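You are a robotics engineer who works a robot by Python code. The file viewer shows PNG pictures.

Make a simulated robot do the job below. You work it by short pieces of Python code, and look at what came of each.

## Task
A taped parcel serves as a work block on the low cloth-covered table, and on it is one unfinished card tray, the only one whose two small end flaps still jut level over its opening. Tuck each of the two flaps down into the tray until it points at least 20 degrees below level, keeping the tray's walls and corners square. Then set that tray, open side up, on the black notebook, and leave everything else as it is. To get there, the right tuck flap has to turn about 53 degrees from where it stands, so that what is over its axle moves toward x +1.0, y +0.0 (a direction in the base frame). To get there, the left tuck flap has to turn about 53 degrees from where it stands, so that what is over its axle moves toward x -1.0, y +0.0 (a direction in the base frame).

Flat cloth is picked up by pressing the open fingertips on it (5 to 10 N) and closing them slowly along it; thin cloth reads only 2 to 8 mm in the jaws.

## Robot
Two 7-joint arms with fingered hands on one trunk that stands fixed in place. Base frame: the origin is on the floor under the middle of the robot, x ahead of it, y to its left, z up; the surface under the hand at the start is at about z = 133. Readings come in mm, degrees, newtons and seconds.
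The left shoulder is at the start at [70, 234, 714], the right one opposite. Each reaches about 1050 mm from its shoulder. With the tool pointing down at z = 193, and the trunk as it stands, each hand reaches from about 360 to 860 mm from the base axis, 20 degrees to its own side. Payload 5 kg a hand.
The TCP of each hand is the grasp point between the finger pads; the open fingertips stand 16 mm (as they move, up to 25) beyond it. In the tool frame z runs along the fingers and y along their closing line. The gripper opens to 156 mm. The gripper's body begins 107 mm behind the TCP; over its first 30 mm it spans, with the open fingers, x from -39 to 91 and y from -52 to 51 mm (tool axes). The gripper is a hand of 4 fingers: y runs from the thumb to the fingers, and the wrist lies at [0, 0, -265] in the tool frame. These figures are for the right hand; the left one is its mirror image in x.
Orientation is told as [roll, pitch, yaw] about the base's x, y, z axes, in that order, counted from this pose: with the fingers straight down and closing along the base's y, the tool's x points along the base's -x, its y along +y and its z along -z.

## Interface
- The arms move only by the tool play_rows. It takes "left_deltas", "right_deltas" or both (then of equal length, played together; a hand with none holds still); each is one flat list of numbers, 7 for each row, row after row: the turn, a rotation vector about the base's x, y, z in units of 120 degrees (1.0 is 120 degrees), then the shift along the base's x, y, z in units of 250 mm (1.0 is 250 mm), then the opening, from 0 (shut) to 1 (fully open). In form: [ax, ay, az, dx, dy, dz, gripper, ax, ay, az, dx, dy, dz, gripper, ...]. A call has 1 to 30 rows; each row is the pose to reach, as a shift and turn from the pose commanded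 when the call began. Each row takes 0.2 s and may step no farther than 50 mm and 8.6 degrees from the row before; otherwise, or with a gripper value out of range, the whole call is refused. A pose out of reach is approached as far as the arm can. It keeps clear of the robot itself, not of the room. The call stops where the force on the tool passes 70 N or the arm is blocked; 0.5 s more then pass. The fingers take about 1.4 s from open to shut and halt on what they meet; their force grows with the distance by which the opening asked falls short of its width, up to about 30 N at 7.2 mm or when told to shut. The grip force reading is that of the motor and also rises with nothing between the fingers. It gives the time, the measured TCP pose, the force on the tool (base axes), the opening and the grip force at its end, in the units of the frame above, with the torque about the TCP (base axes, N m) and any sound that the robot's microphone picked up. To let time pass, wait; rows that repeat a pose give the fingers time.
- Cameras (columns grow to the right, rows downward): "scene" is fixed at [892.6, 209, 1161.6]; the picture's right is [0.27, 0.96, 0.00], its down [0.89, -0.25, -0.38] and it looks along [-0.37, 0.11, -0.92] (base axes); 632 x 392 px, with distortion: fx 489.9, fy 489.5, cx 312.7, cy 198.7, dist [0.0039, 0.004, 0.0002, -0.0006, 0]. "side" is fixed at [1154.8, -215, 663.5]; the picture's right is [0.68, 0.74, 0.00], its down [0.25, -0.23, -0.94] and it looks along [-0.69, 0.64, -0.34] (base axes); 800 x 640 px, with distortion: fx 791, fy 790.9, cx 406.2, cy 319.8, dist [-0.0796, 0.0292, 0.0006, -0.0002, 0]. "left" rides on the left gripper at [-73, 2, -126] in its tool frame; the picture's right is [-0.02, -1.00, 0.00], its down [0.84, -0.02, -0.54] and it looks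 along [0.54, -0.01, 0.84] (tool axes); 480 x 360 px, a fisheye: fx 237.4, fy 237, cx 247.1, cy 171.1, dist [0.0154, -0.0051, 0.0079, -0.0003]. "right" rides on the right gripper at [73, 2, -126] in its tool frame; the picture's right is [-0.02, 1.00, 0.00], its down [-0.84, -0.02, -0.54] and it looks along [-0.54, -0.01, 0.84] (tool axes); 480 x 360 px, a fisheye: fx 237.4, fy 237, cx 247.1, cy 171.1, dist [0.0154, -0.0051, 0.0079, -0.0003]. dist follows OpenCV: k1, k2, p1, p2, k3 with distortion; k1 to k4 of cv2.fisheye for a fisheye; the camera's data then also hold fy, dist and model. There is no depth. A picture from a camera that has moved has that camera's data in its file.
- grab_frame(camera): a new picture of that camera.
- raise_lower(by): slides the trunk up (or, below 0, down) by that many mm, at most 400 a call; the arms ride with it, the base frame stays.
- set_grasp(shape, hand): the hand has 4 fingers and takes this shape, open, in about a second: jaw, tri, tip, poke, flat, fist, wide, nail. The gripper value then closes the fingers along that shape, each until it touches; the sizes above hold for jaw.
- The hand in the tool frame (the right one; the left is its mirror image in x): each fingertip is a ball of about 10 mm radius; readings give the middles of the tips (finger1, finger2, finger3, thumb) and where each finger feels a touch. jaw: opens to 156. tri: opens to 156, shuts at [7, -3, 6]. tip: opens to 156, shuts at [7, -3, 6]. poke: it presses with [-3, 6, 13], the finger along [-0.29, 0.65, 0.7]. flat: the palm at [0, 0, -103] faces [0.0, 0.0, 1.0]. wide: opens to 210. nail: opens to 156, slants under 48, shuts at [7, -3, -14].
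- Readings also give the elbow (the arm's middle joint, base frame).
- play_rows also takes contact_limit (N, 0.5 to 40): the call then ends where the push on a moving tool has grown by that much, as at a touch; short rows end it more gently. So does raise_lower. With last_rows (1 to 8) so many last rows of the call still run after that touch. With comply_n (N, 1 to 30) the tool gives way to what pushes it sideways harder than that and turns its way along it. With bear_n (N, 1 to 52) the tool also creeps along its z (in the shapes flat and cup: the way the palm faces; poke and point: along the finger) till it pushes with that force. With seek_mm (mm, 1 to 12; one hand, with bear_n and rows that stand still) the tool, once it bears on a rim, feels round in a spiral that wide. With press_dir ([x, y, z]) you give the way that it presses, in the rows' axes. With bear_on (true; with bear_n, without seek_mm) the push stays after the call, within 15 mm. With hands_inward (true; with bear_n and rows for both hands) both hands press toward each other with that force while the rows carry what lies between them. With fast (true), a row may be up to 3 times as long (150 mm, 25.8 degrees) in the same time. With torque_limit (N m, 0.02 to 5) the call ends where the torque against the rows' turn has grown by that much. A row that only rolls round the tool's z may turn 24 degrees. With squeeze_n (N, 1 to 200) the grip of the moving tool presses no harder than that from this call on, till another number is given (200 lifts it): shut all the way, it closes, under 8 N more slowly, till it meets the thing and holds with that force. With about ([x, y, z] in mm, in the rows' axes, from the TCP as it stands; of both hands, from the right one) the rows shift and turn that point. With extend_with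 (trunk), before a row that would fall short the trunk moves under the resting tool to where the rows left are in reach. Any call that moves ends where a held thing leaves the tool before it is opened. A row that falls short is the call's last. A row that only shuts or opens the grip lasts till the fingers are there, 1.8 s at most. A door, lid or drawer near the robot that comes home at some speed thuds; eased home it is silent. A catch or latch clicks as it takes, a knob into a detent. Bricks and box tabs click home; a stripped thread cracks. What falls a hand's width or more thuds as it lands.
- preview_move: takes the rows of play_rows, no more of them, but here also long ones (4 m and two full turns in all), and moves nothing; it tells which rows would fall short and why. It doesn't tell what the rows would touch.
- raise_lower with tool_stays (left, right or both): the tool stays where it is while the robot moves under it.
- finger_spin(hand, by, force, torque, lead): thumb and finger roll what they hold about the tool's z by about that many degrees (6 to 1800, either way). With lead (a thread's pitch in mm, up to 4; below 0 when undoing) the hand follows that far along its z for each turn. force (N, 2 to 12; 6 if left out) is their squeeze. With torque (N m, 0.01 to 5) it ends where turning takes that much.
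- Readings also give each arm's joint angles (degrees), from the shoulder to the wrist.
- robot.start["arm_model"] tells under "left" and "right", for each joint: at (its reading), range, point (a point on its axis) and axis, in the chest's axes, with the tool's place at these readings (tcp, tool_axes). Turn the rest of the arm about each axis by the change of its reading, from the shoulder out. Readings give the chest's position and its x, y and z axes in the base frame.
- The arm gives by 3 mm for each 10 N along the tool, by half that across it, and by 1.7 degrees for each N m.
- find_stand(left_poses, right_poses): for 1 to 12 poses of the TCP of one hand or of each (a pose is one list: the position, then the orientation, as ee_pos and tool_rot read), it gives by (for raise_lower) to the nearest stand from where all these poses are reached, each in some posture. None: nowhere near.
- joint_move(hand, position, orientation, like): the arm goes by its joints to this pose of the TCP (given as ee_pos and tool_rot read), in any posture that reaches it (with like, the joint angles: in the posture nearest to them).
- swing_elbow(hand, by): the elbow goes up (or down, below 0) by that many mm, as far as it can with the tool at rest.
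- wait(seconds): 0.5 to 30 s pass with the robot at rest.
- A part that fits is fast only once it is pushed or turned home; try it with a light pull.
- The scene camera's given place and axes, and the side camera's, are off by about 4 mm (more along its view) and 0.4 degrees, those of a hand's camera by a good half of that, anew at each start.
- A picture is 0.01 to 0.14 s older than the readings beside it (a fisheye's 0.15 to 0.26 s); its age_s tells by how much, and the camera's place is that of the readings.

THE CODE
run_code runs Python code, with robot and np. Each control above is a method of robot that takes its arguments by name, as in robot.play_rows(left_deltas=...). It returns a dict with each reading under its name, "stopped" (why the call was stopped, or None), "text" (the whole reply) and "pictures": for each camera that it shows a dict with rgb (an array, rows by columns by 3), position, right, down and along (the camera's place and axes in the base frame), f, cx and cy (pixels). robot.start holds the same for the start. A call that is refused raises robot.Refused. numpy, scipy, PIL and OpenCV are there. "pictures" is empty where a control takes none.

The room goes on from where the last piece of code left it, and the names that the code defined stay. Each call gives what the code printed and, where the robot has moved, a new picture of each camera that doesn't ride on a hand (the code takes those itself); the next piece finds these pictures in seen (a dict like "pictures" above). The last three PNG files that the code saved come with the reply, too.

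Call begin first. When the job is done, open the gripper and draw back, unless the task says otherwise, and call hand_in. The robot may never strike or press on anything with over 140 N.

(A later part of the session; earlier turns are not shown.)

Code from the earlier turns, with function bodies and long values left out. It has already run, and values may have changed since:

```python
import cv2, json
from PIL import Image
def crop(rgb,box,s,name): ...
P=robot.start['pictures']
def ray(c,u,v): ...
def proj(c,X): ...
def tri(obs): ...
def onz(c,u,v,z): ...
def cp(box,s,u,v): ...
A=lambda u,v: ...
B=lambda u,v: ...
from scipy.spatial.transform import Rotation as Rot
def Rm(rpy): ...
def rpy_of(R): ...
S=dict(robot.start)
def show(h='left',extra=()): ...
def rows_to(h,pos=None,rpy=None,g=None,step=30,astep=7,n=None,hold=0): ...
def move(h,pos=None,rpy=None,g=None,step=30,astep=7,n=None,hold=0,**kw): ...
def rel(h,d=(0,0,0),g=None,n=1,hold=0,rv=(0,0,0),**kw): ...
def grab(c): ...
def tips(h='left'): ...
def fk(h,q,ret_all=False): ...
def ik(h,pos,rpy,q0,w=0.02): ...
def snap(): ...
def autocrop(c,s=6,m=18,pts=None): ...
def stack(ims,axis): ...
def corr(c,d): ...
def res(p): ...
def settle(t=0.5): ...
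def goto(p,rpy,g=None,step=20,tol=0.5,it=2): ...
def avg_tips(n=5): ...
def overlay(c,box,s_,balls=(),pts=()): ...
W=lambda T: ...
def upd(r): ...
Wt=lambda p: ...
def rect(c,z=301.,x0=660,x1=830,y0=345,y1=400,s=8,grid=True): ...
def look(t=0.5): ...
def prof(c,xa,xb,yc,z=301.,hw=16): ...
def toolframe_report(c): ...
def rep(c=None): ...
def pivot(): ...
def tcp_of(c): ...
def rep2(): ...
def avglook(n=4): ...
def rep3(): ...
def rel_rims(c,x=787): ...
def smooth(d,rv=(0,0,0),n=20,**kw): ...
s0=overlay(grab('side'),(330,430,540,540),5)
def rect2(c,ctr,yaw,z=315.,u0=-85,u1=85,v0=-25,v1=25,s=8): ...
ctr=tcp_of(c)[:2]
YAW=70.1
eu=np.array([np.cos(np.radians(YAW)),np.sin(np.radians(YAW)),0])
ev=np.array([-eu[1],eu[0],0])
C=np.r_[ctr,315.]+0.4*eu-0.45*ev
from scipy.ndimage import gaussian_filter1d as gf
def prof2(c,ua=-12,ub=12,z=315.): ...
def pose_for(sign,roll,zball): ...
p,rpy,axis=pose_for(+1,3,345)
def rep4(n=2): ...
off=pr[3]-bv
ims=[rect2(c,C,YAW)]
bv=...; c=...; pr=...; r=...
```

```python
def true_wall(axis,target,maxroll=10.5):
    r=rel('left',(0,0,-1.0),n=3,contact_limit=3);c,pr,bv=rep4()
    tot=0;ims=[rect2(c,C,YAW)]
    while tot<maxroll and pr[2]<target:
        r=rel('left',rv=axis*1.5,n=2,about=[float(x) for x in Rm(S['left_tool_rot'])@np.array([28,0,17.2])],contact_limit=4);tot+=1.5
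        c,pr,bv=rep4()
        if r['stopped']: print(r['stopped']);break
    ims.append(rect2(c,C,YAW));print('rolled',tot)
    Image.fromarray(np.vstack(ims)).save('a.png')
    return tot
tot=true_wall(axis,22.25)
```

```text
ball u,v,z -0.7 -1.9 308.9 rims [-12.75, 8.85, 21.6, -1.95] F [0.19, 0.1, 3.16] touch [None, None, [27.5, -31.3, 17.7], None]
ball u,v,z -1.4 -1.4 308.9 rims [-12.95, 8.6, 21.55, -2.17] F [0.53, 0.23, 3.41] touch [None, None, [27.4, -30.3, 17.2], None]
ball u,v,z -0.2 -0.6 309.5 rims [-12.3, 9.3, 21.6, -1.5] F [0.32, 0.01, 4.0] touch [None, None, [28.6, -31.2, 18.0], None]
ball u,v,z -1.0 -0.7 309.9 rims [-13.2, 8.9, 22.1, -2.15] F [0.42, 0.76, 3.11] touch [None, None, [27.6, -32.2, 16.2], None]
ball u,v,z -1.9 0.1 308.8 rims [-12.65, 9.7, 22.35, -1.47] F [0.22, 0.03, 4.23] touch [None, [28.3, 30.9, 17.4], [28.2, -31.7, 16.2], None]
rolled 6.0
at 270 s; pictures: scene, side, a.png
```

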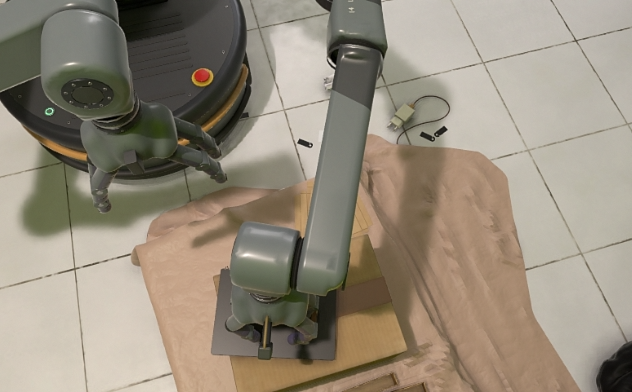

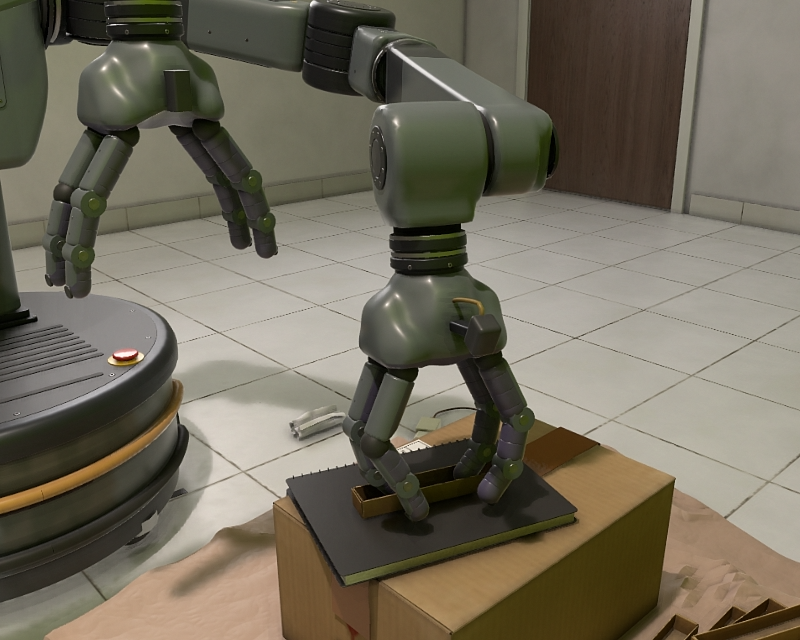

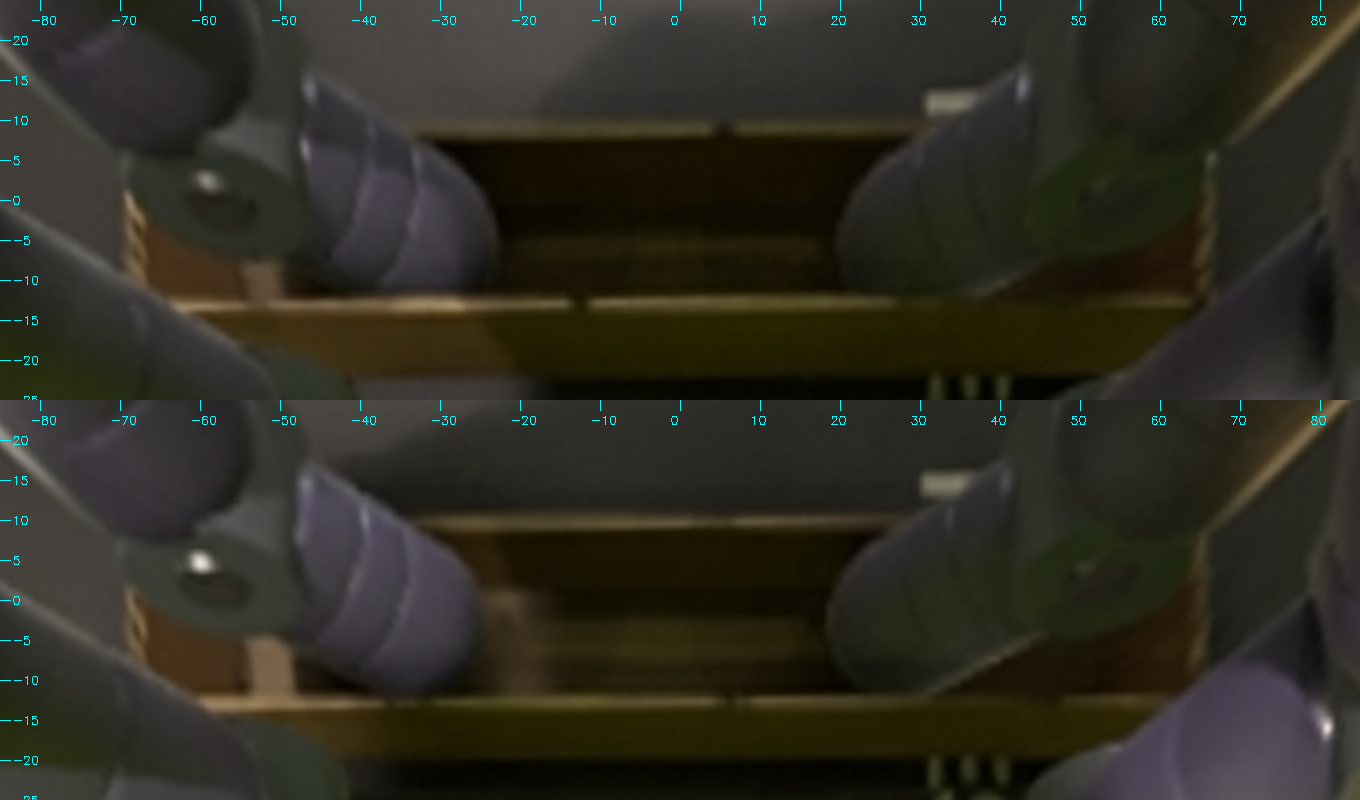

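```python
def leave(axis,back):
    rel('left',rv=-axis*back,n=4,about=[float(x) for x in Rm(S['left_tool_rot'])@np.array([28,0,17.2])],hold=1)
    rel('left',(0,0,4),n=4,hold=1)
    rel('left',(0,0,34),n=8,hold=1)
leave(axis,4.5);c,pr,bv=rep4()
C=C-1.9*ev-0.7*eu
move('left',(C[0],C[1],358),(0,0,YAW),hold=1);c=avglook(2);print(prof2(c,25,40),prof2(c,40,52));i0=rect2(c,C,YAW)
p,rpy,axis=pose_for(-1,3,347)
move('left',p,rpy,hold=1);show(extra=('joint angles',))
rel('left',(0,0,-18),n=3,hold=1);c,pr,bv=rep4()
Image.fromarray(np.vstack([i0,rect2(c,C,YAW)])).save('a.png')
```

```text
ball u,v,z 0.2 -2.6 346.3 rims [-12.8, 9.7, 22.5, -1.55] F [-0.25, -0.12, -0.62] touch None
[-9.95, 12.4, 22.35, 1.23] [-10.2, 12.5, 22.7, 1.15]
t 282.4 stop None pos [720.1, 205.1, 354.0] rot [0.0, -2.6, 160.4] F [0.5, 0.4, -0.2] w 45.2 gf 0.2 ('joint angles', [78.0, 35.9, -84.1, 61.4, -97.8, 86.9, 95.8])
ball u,v,z -1.9 0.5 329.7 rims [-10.7, 12.25, 22.95, 0.78] F [-0.23, 0.0, -0.17] touch None
at 285 s; pictures: scene, side, a.png
```

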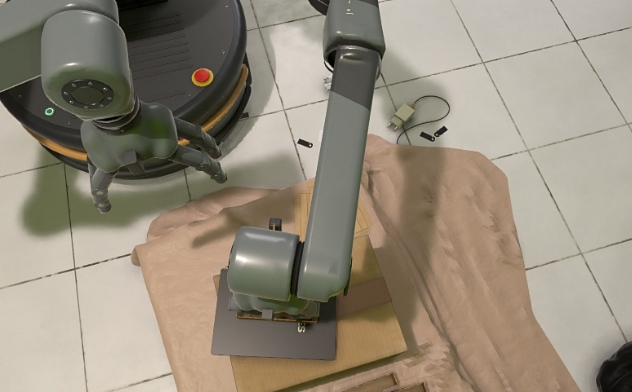

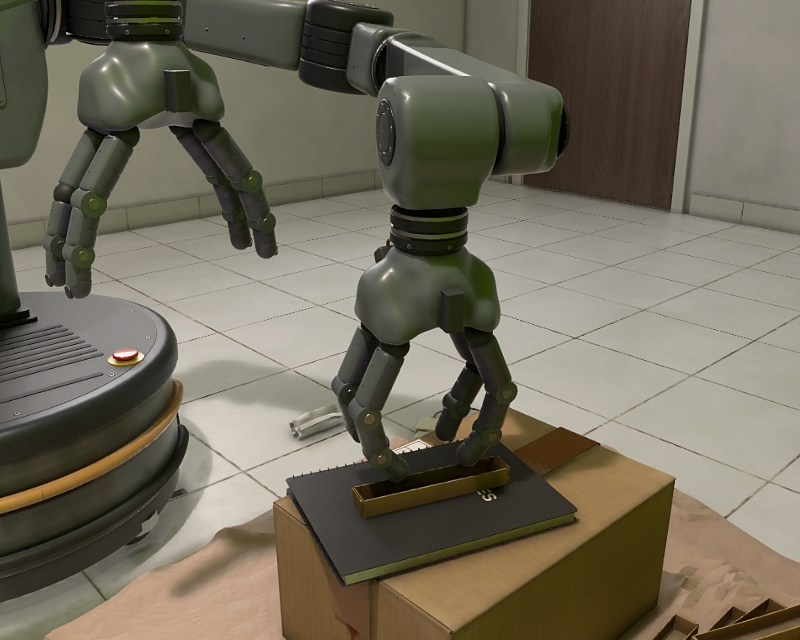

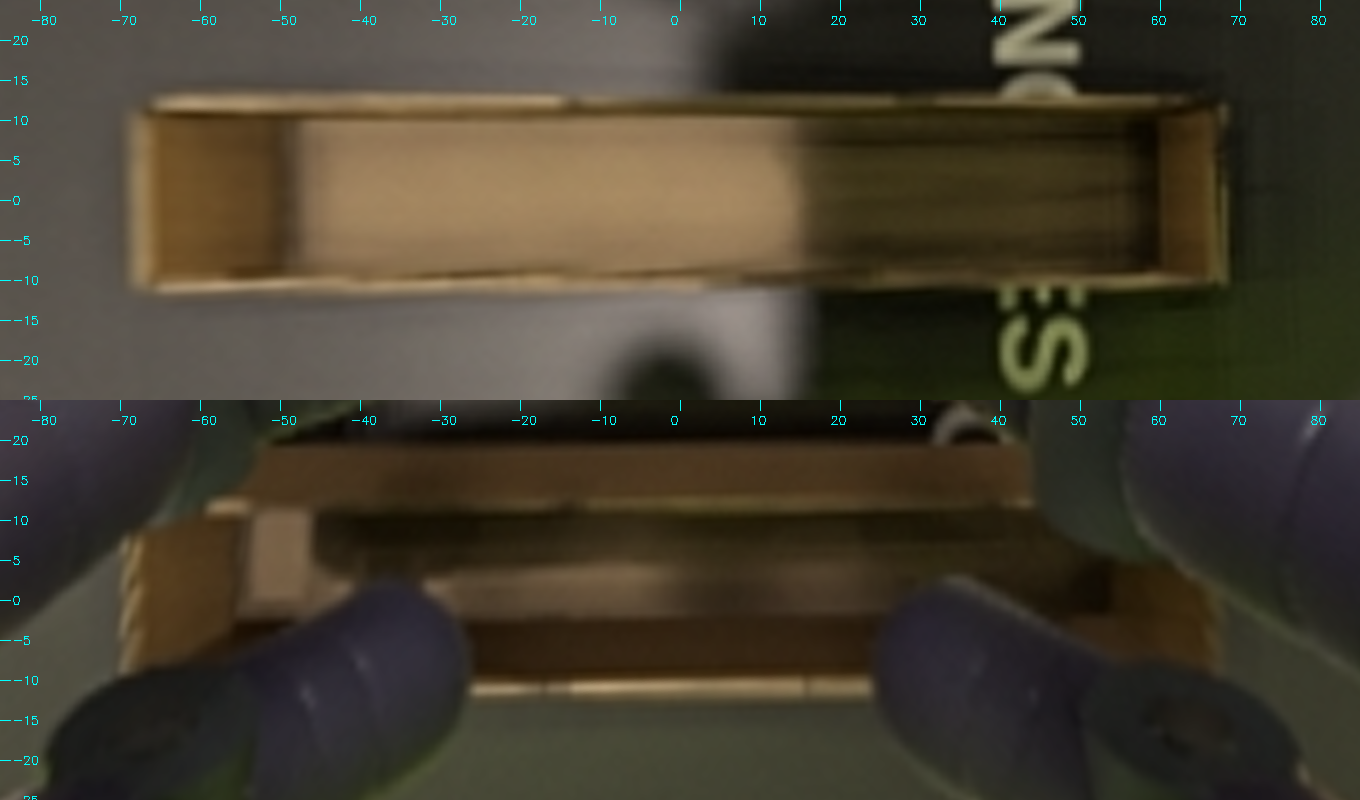

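```python
rel('left',-0.4*ev+0.8*eu+np.array([0,0,-9]),n=4,hold=1);c,pr,bv=rep4()
if abs(pr[3]-bv)<1.6:
    r=rel('left',(0,0,-6),n=6,contact_limit=1.5);print(r['stopped']);c,pr,bv=rep4()
    if not r['stopped']:
        r=rel('left',(0,0,-8.5),n=14,contact_limit=2.5);print(r['stopped']);c,pr,bv=rep4()
        w0=pr[2]
        if r['stopped']: tot=true_wall(axis,min(w0+0.6,23.4),maxroll=9)
```

```text
ball u,v,z -0.9 1.2 320.7 rims [-8.9, 13.95, 22.85, 2.53] F [-0.06, 0.18, 0.12] touch None
None
ball u,v,z -0.9 0.9 313.8 rims [-9.35, 13.3, 22.65, 1.98] F [0.0, 0.02, 0.21] touch None
stopped in row 12 (left hand): the force on the tool changed by as much as was asked; the commanded pose now lies on the row's line, as far along as the tool got
ball u,v,z -0.0 0.9 309.5 rims [-9.2, 13.5, 22.7, 2.15] F [-0.49, 0.25, 2.69] touch [None, [27.6, 31.0, 19.1], None, None]
ball u,v,z 0.5 0.5 308.9 rims [-8.2, 14.3, 22.5, 3.05] F [-0.29, 0.39, 3.27] touch [None, [28.5, 32.3, 18.6], [28.8, -32.5, 17.9], None]
ball u,v,z 0.7 0.8 310.0 rims [-9.75, 13.2, 22.95, 1.73] F [-0.16, -0.14, 3.37] touch [None, [27.3, 31.3, 17.1], [28.2, -31.4, 16.4], None]
ball u,v,z 0.0 0.0 309.1 rims [-9.55, 13.4, 22.95, 1.93] F [0.5, 0.04, 2.83] touch [None, [28.0, 30.6, 16.1], [28.7, -32.4, 15.2], None]
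ball u,v,z 1.3 0.4 310.0 rims [-9.9, 13.5, 23.4, 1.8] F [0.03, 0.71, 3.42] touch [None, [27.8, 32.4, 17.1], [27.5, -31.2, 16.8], None]
rolled 4.5
at 301 s; pictures: scene, side, a.png
```

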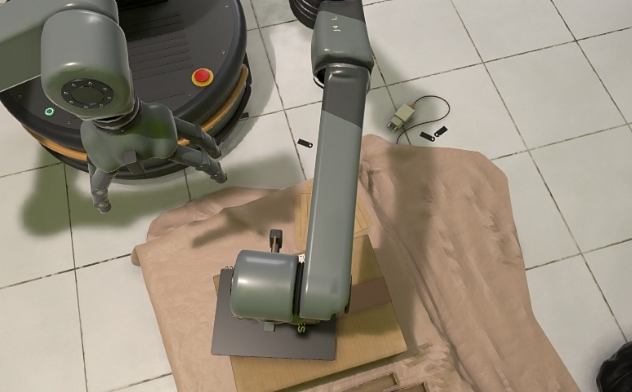

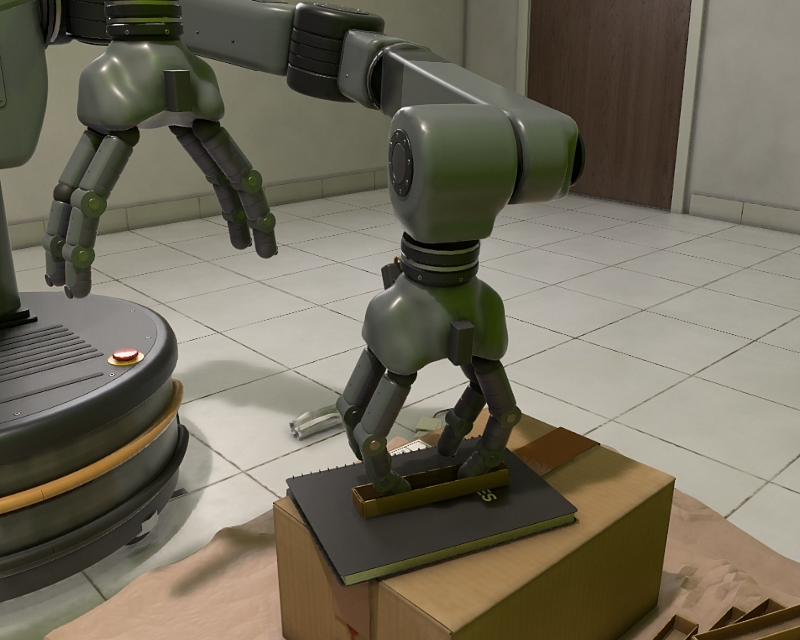

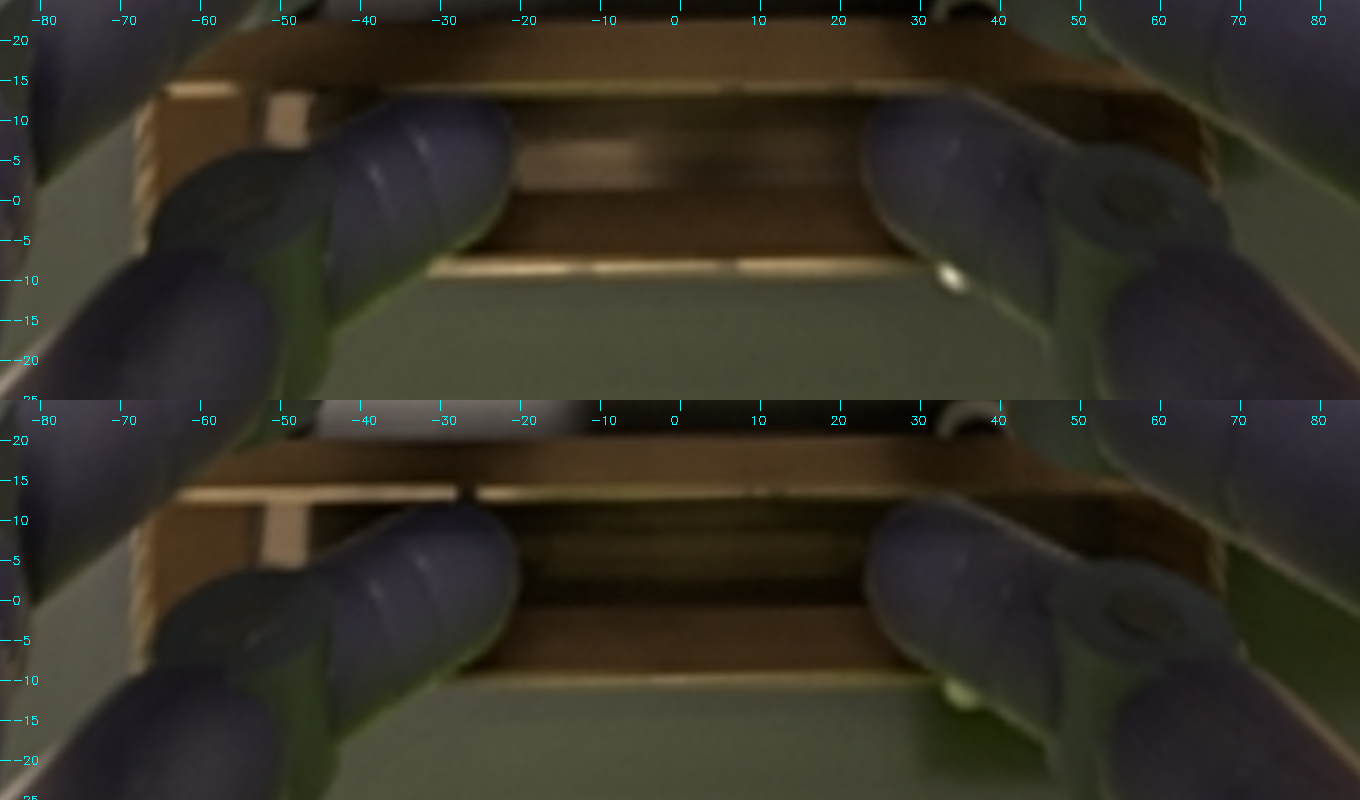

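```python
leave(axis,4.5)
move('left',(C[0]+1*ev[0],C[1]+1*ev[1],358),(0,0,YAW),g=70/156,hold=1)
rel('left',(0,0,-26),n=4,hold=1);cA=avglook(3);print(prof2(cA,25,40),prof2(cA,40,52),prof2(cA,-45,-25),cA['position'])
rel('left',(0,0,26),n=4,hold=1)
move('left',(C[0]+1*ev[0],C[1]+1*ev[1],358),(0,0,YAW-90),hold=1)
move('left',(C[0]+1*ev[0],C[1]+1*ev[1],358),(0,0,YAW-160),hold=1);show(extra=('joint angles',))
cB=avglook(3);print(cB['position'])
Image.fromarray(np.vstack([rect2(cA,C,YAW),rect2(cB,C,YAW)])).save('a.png')
Image.fromarray(np.hstack([rect2(cB,C,YAW,u0=-80,u1=-40,v0=-18,v1=18,s=18),rect2(cA,C,YAW,u0=40,u1=80,v0=-18,v1=18,s=18)])).save('b.png')
for c in (cA,cB): print('cam u,z',(c['position']-C)@eu,c['position'][2]-315)
```

```text
[-10.5, 12.85, 23.35, 1.18] [-10.55, 12.95, 23.5, 1.2] [-10.55, 12.95, 23.5, 1.2] [766.20812 267.04701 456.95306]
t 317.7 stop None pos [741.4, 198.5, 357.4] rot [0.0, -0.2, -89.9] F [-0.5, -0.1, 0.4] w 69.7 gf 0.1 ('joint angles', [79.9, 34.4, -86.6, 59.0, -95.7, 83.6, -155.3])
[742.32634 124.8257  484.45875]
cam u,z 73.59138375056553 141.95306
cam u,z -68.26649498498968 169.45875
at 319 s; pictures: scene, side, a.png, b.png
```

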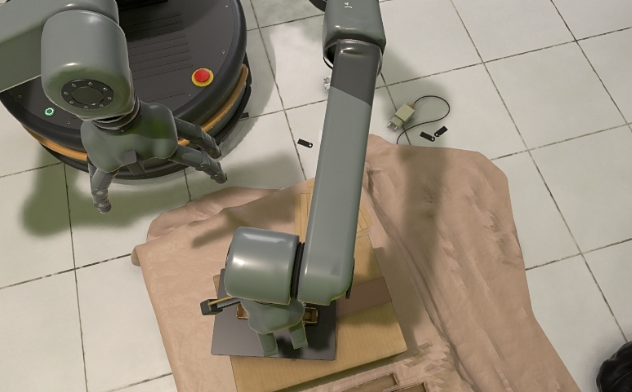

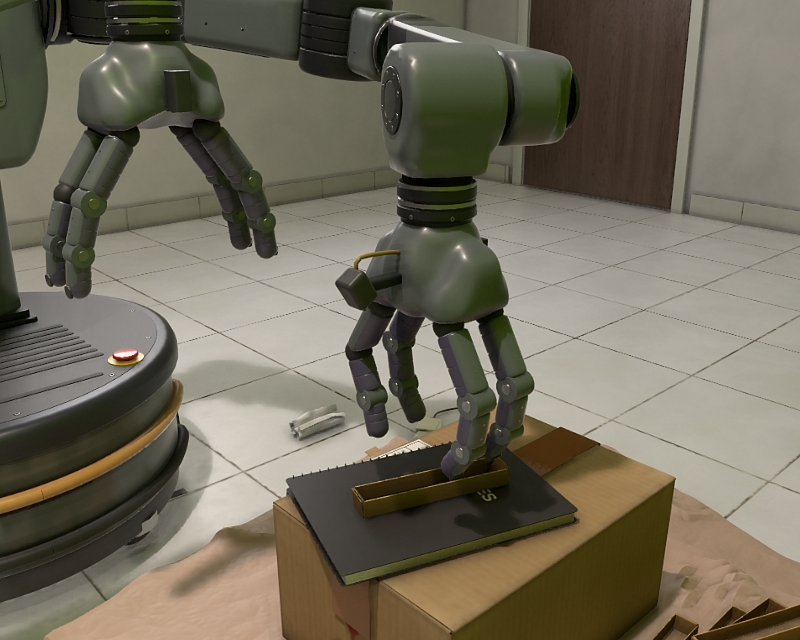

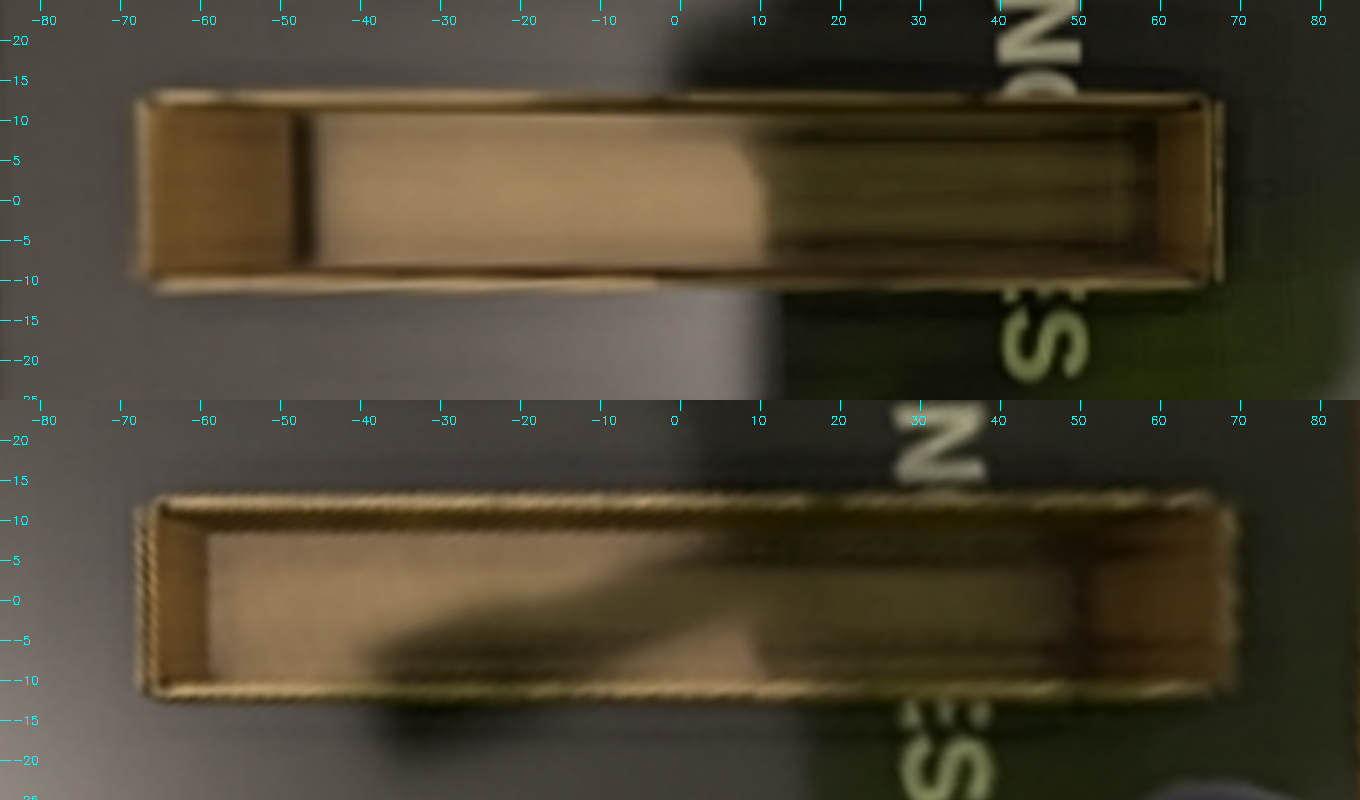

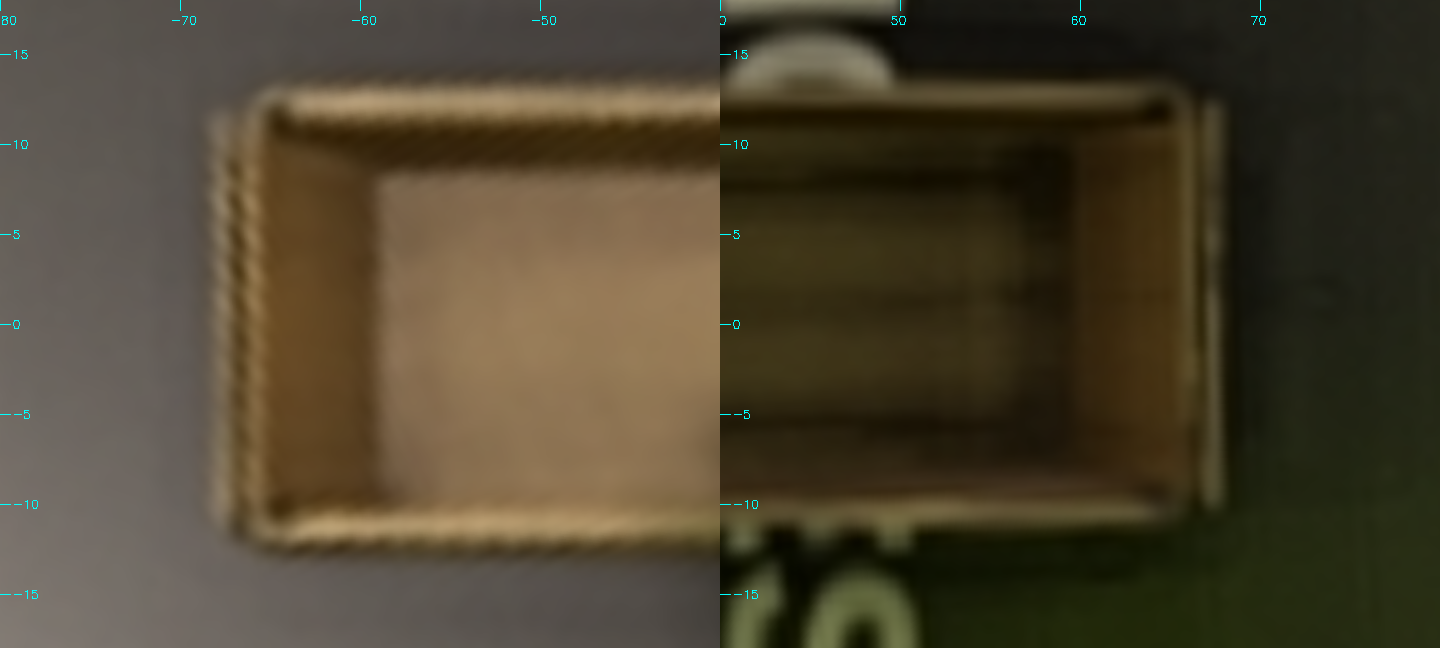

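```python
rel('left',(0,0,70),g=1.0,n=4,hold=1)
move('left',(700,330,460),(0,0,0),hold=1)
move('left',(580,540,490),(0,0,20),hold=1);show()
settle(3)
sc=grab('scene');sd=grab('side')
Image.fromarray(np.hstack([overlay(P['scene'],(180,150,460,392),3),overlay(sc,(180,150,460,392),3)])).save('a.png')
Image.fromarray(overlay(sd,(270,390,690,600),3)).save('b.png')
```

```text
t 325.7 stop None pos [579.9, 539.9, 489.4] rot [0.1, 0.2, 20.0] F [-0.1, 0.6, -0.1] w 155.6 gf 0.0
at 329 s; pictures: scene, side, a.png, b.png
```

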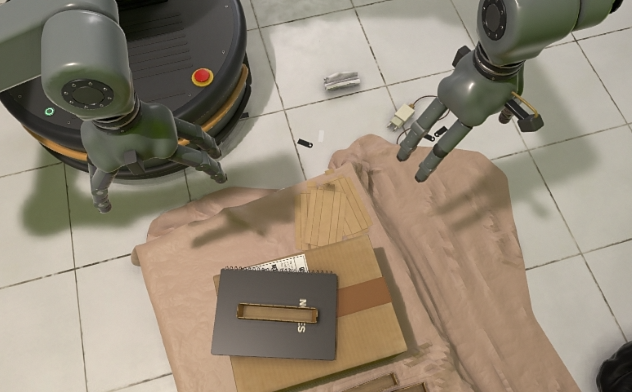

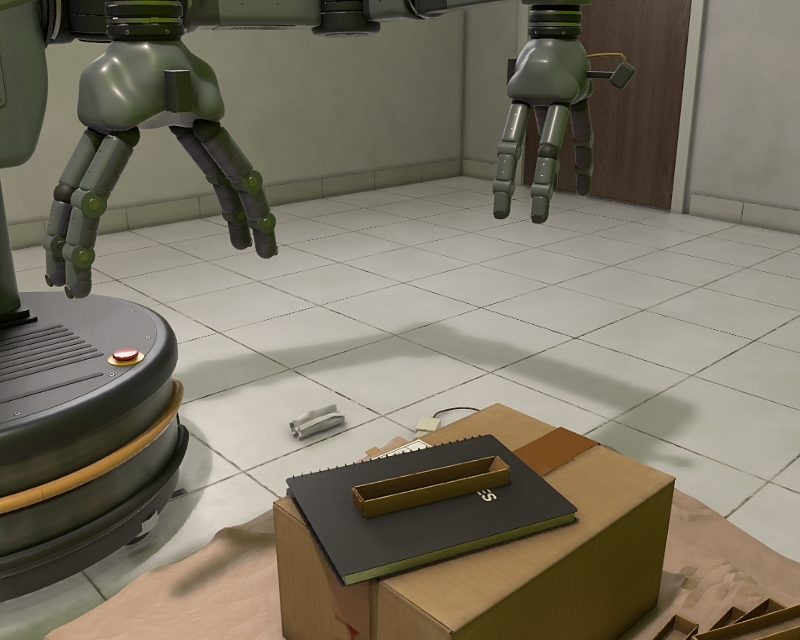

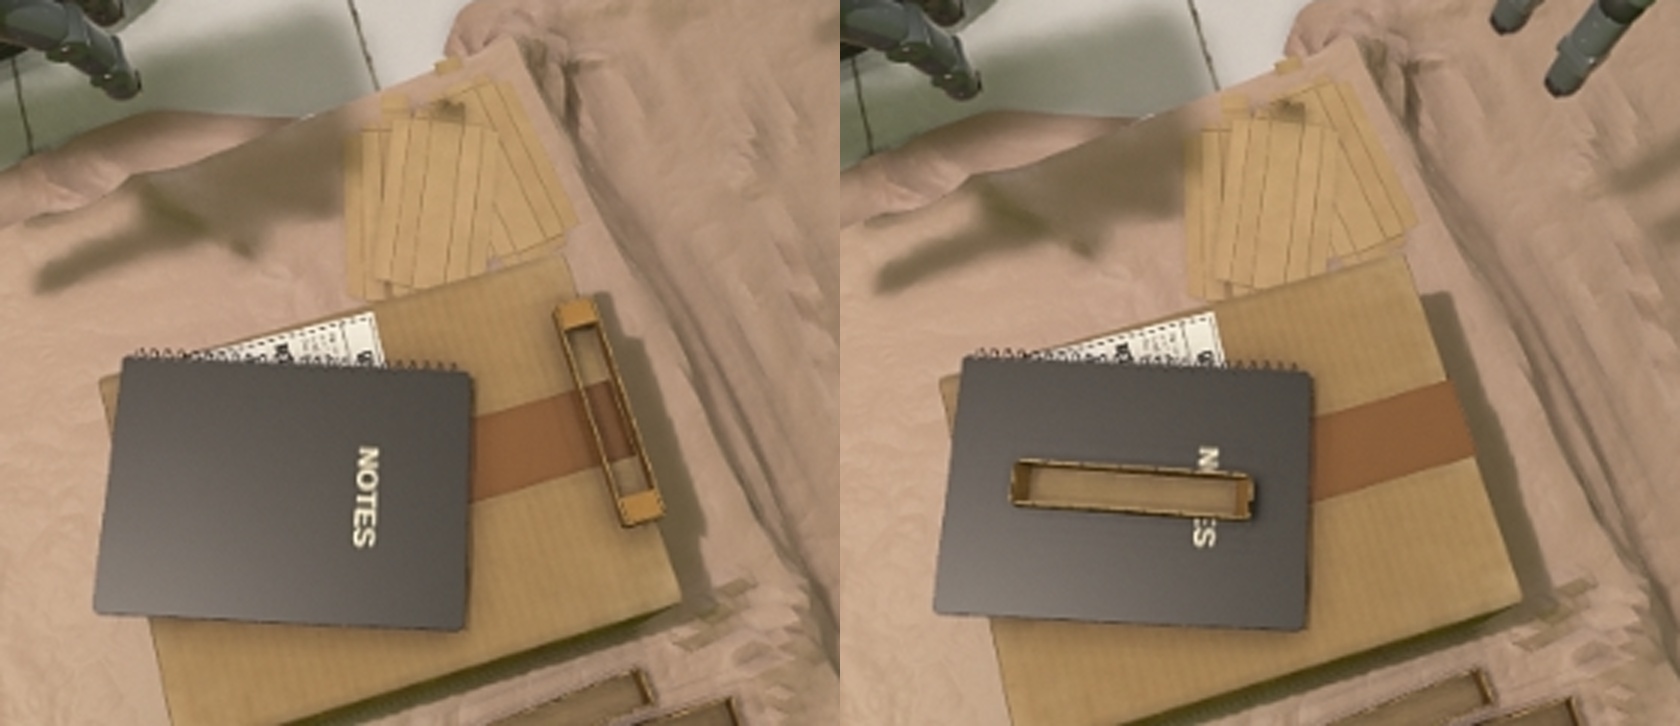

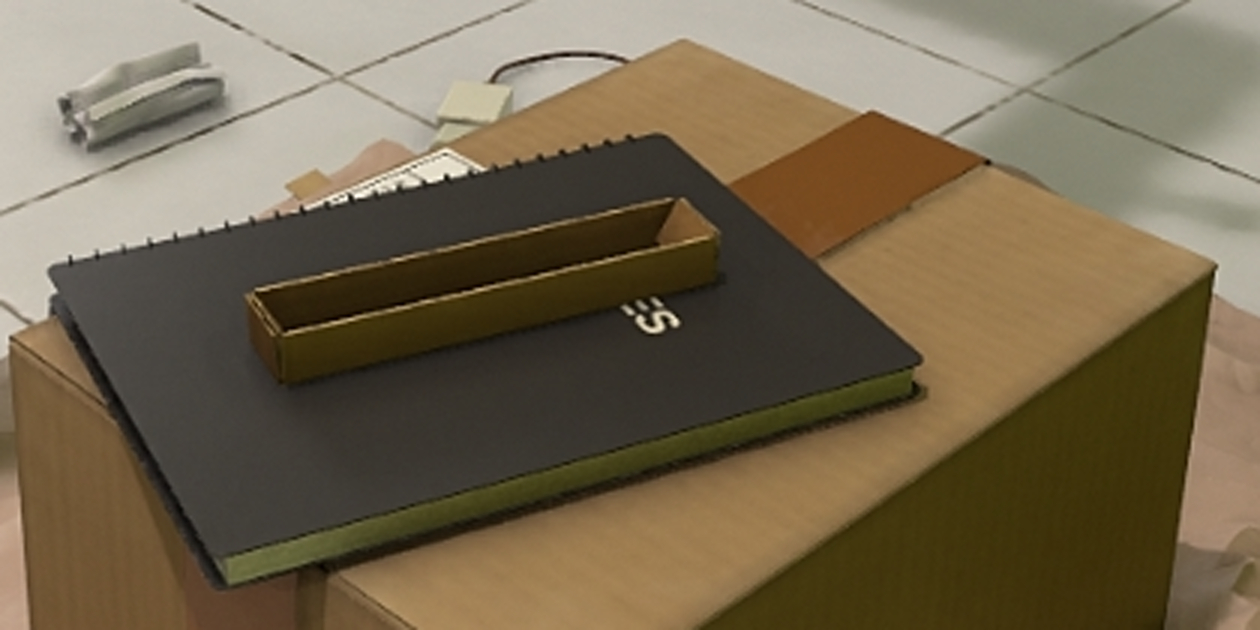

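Request:
hand_in()

```text
Handed in.
```

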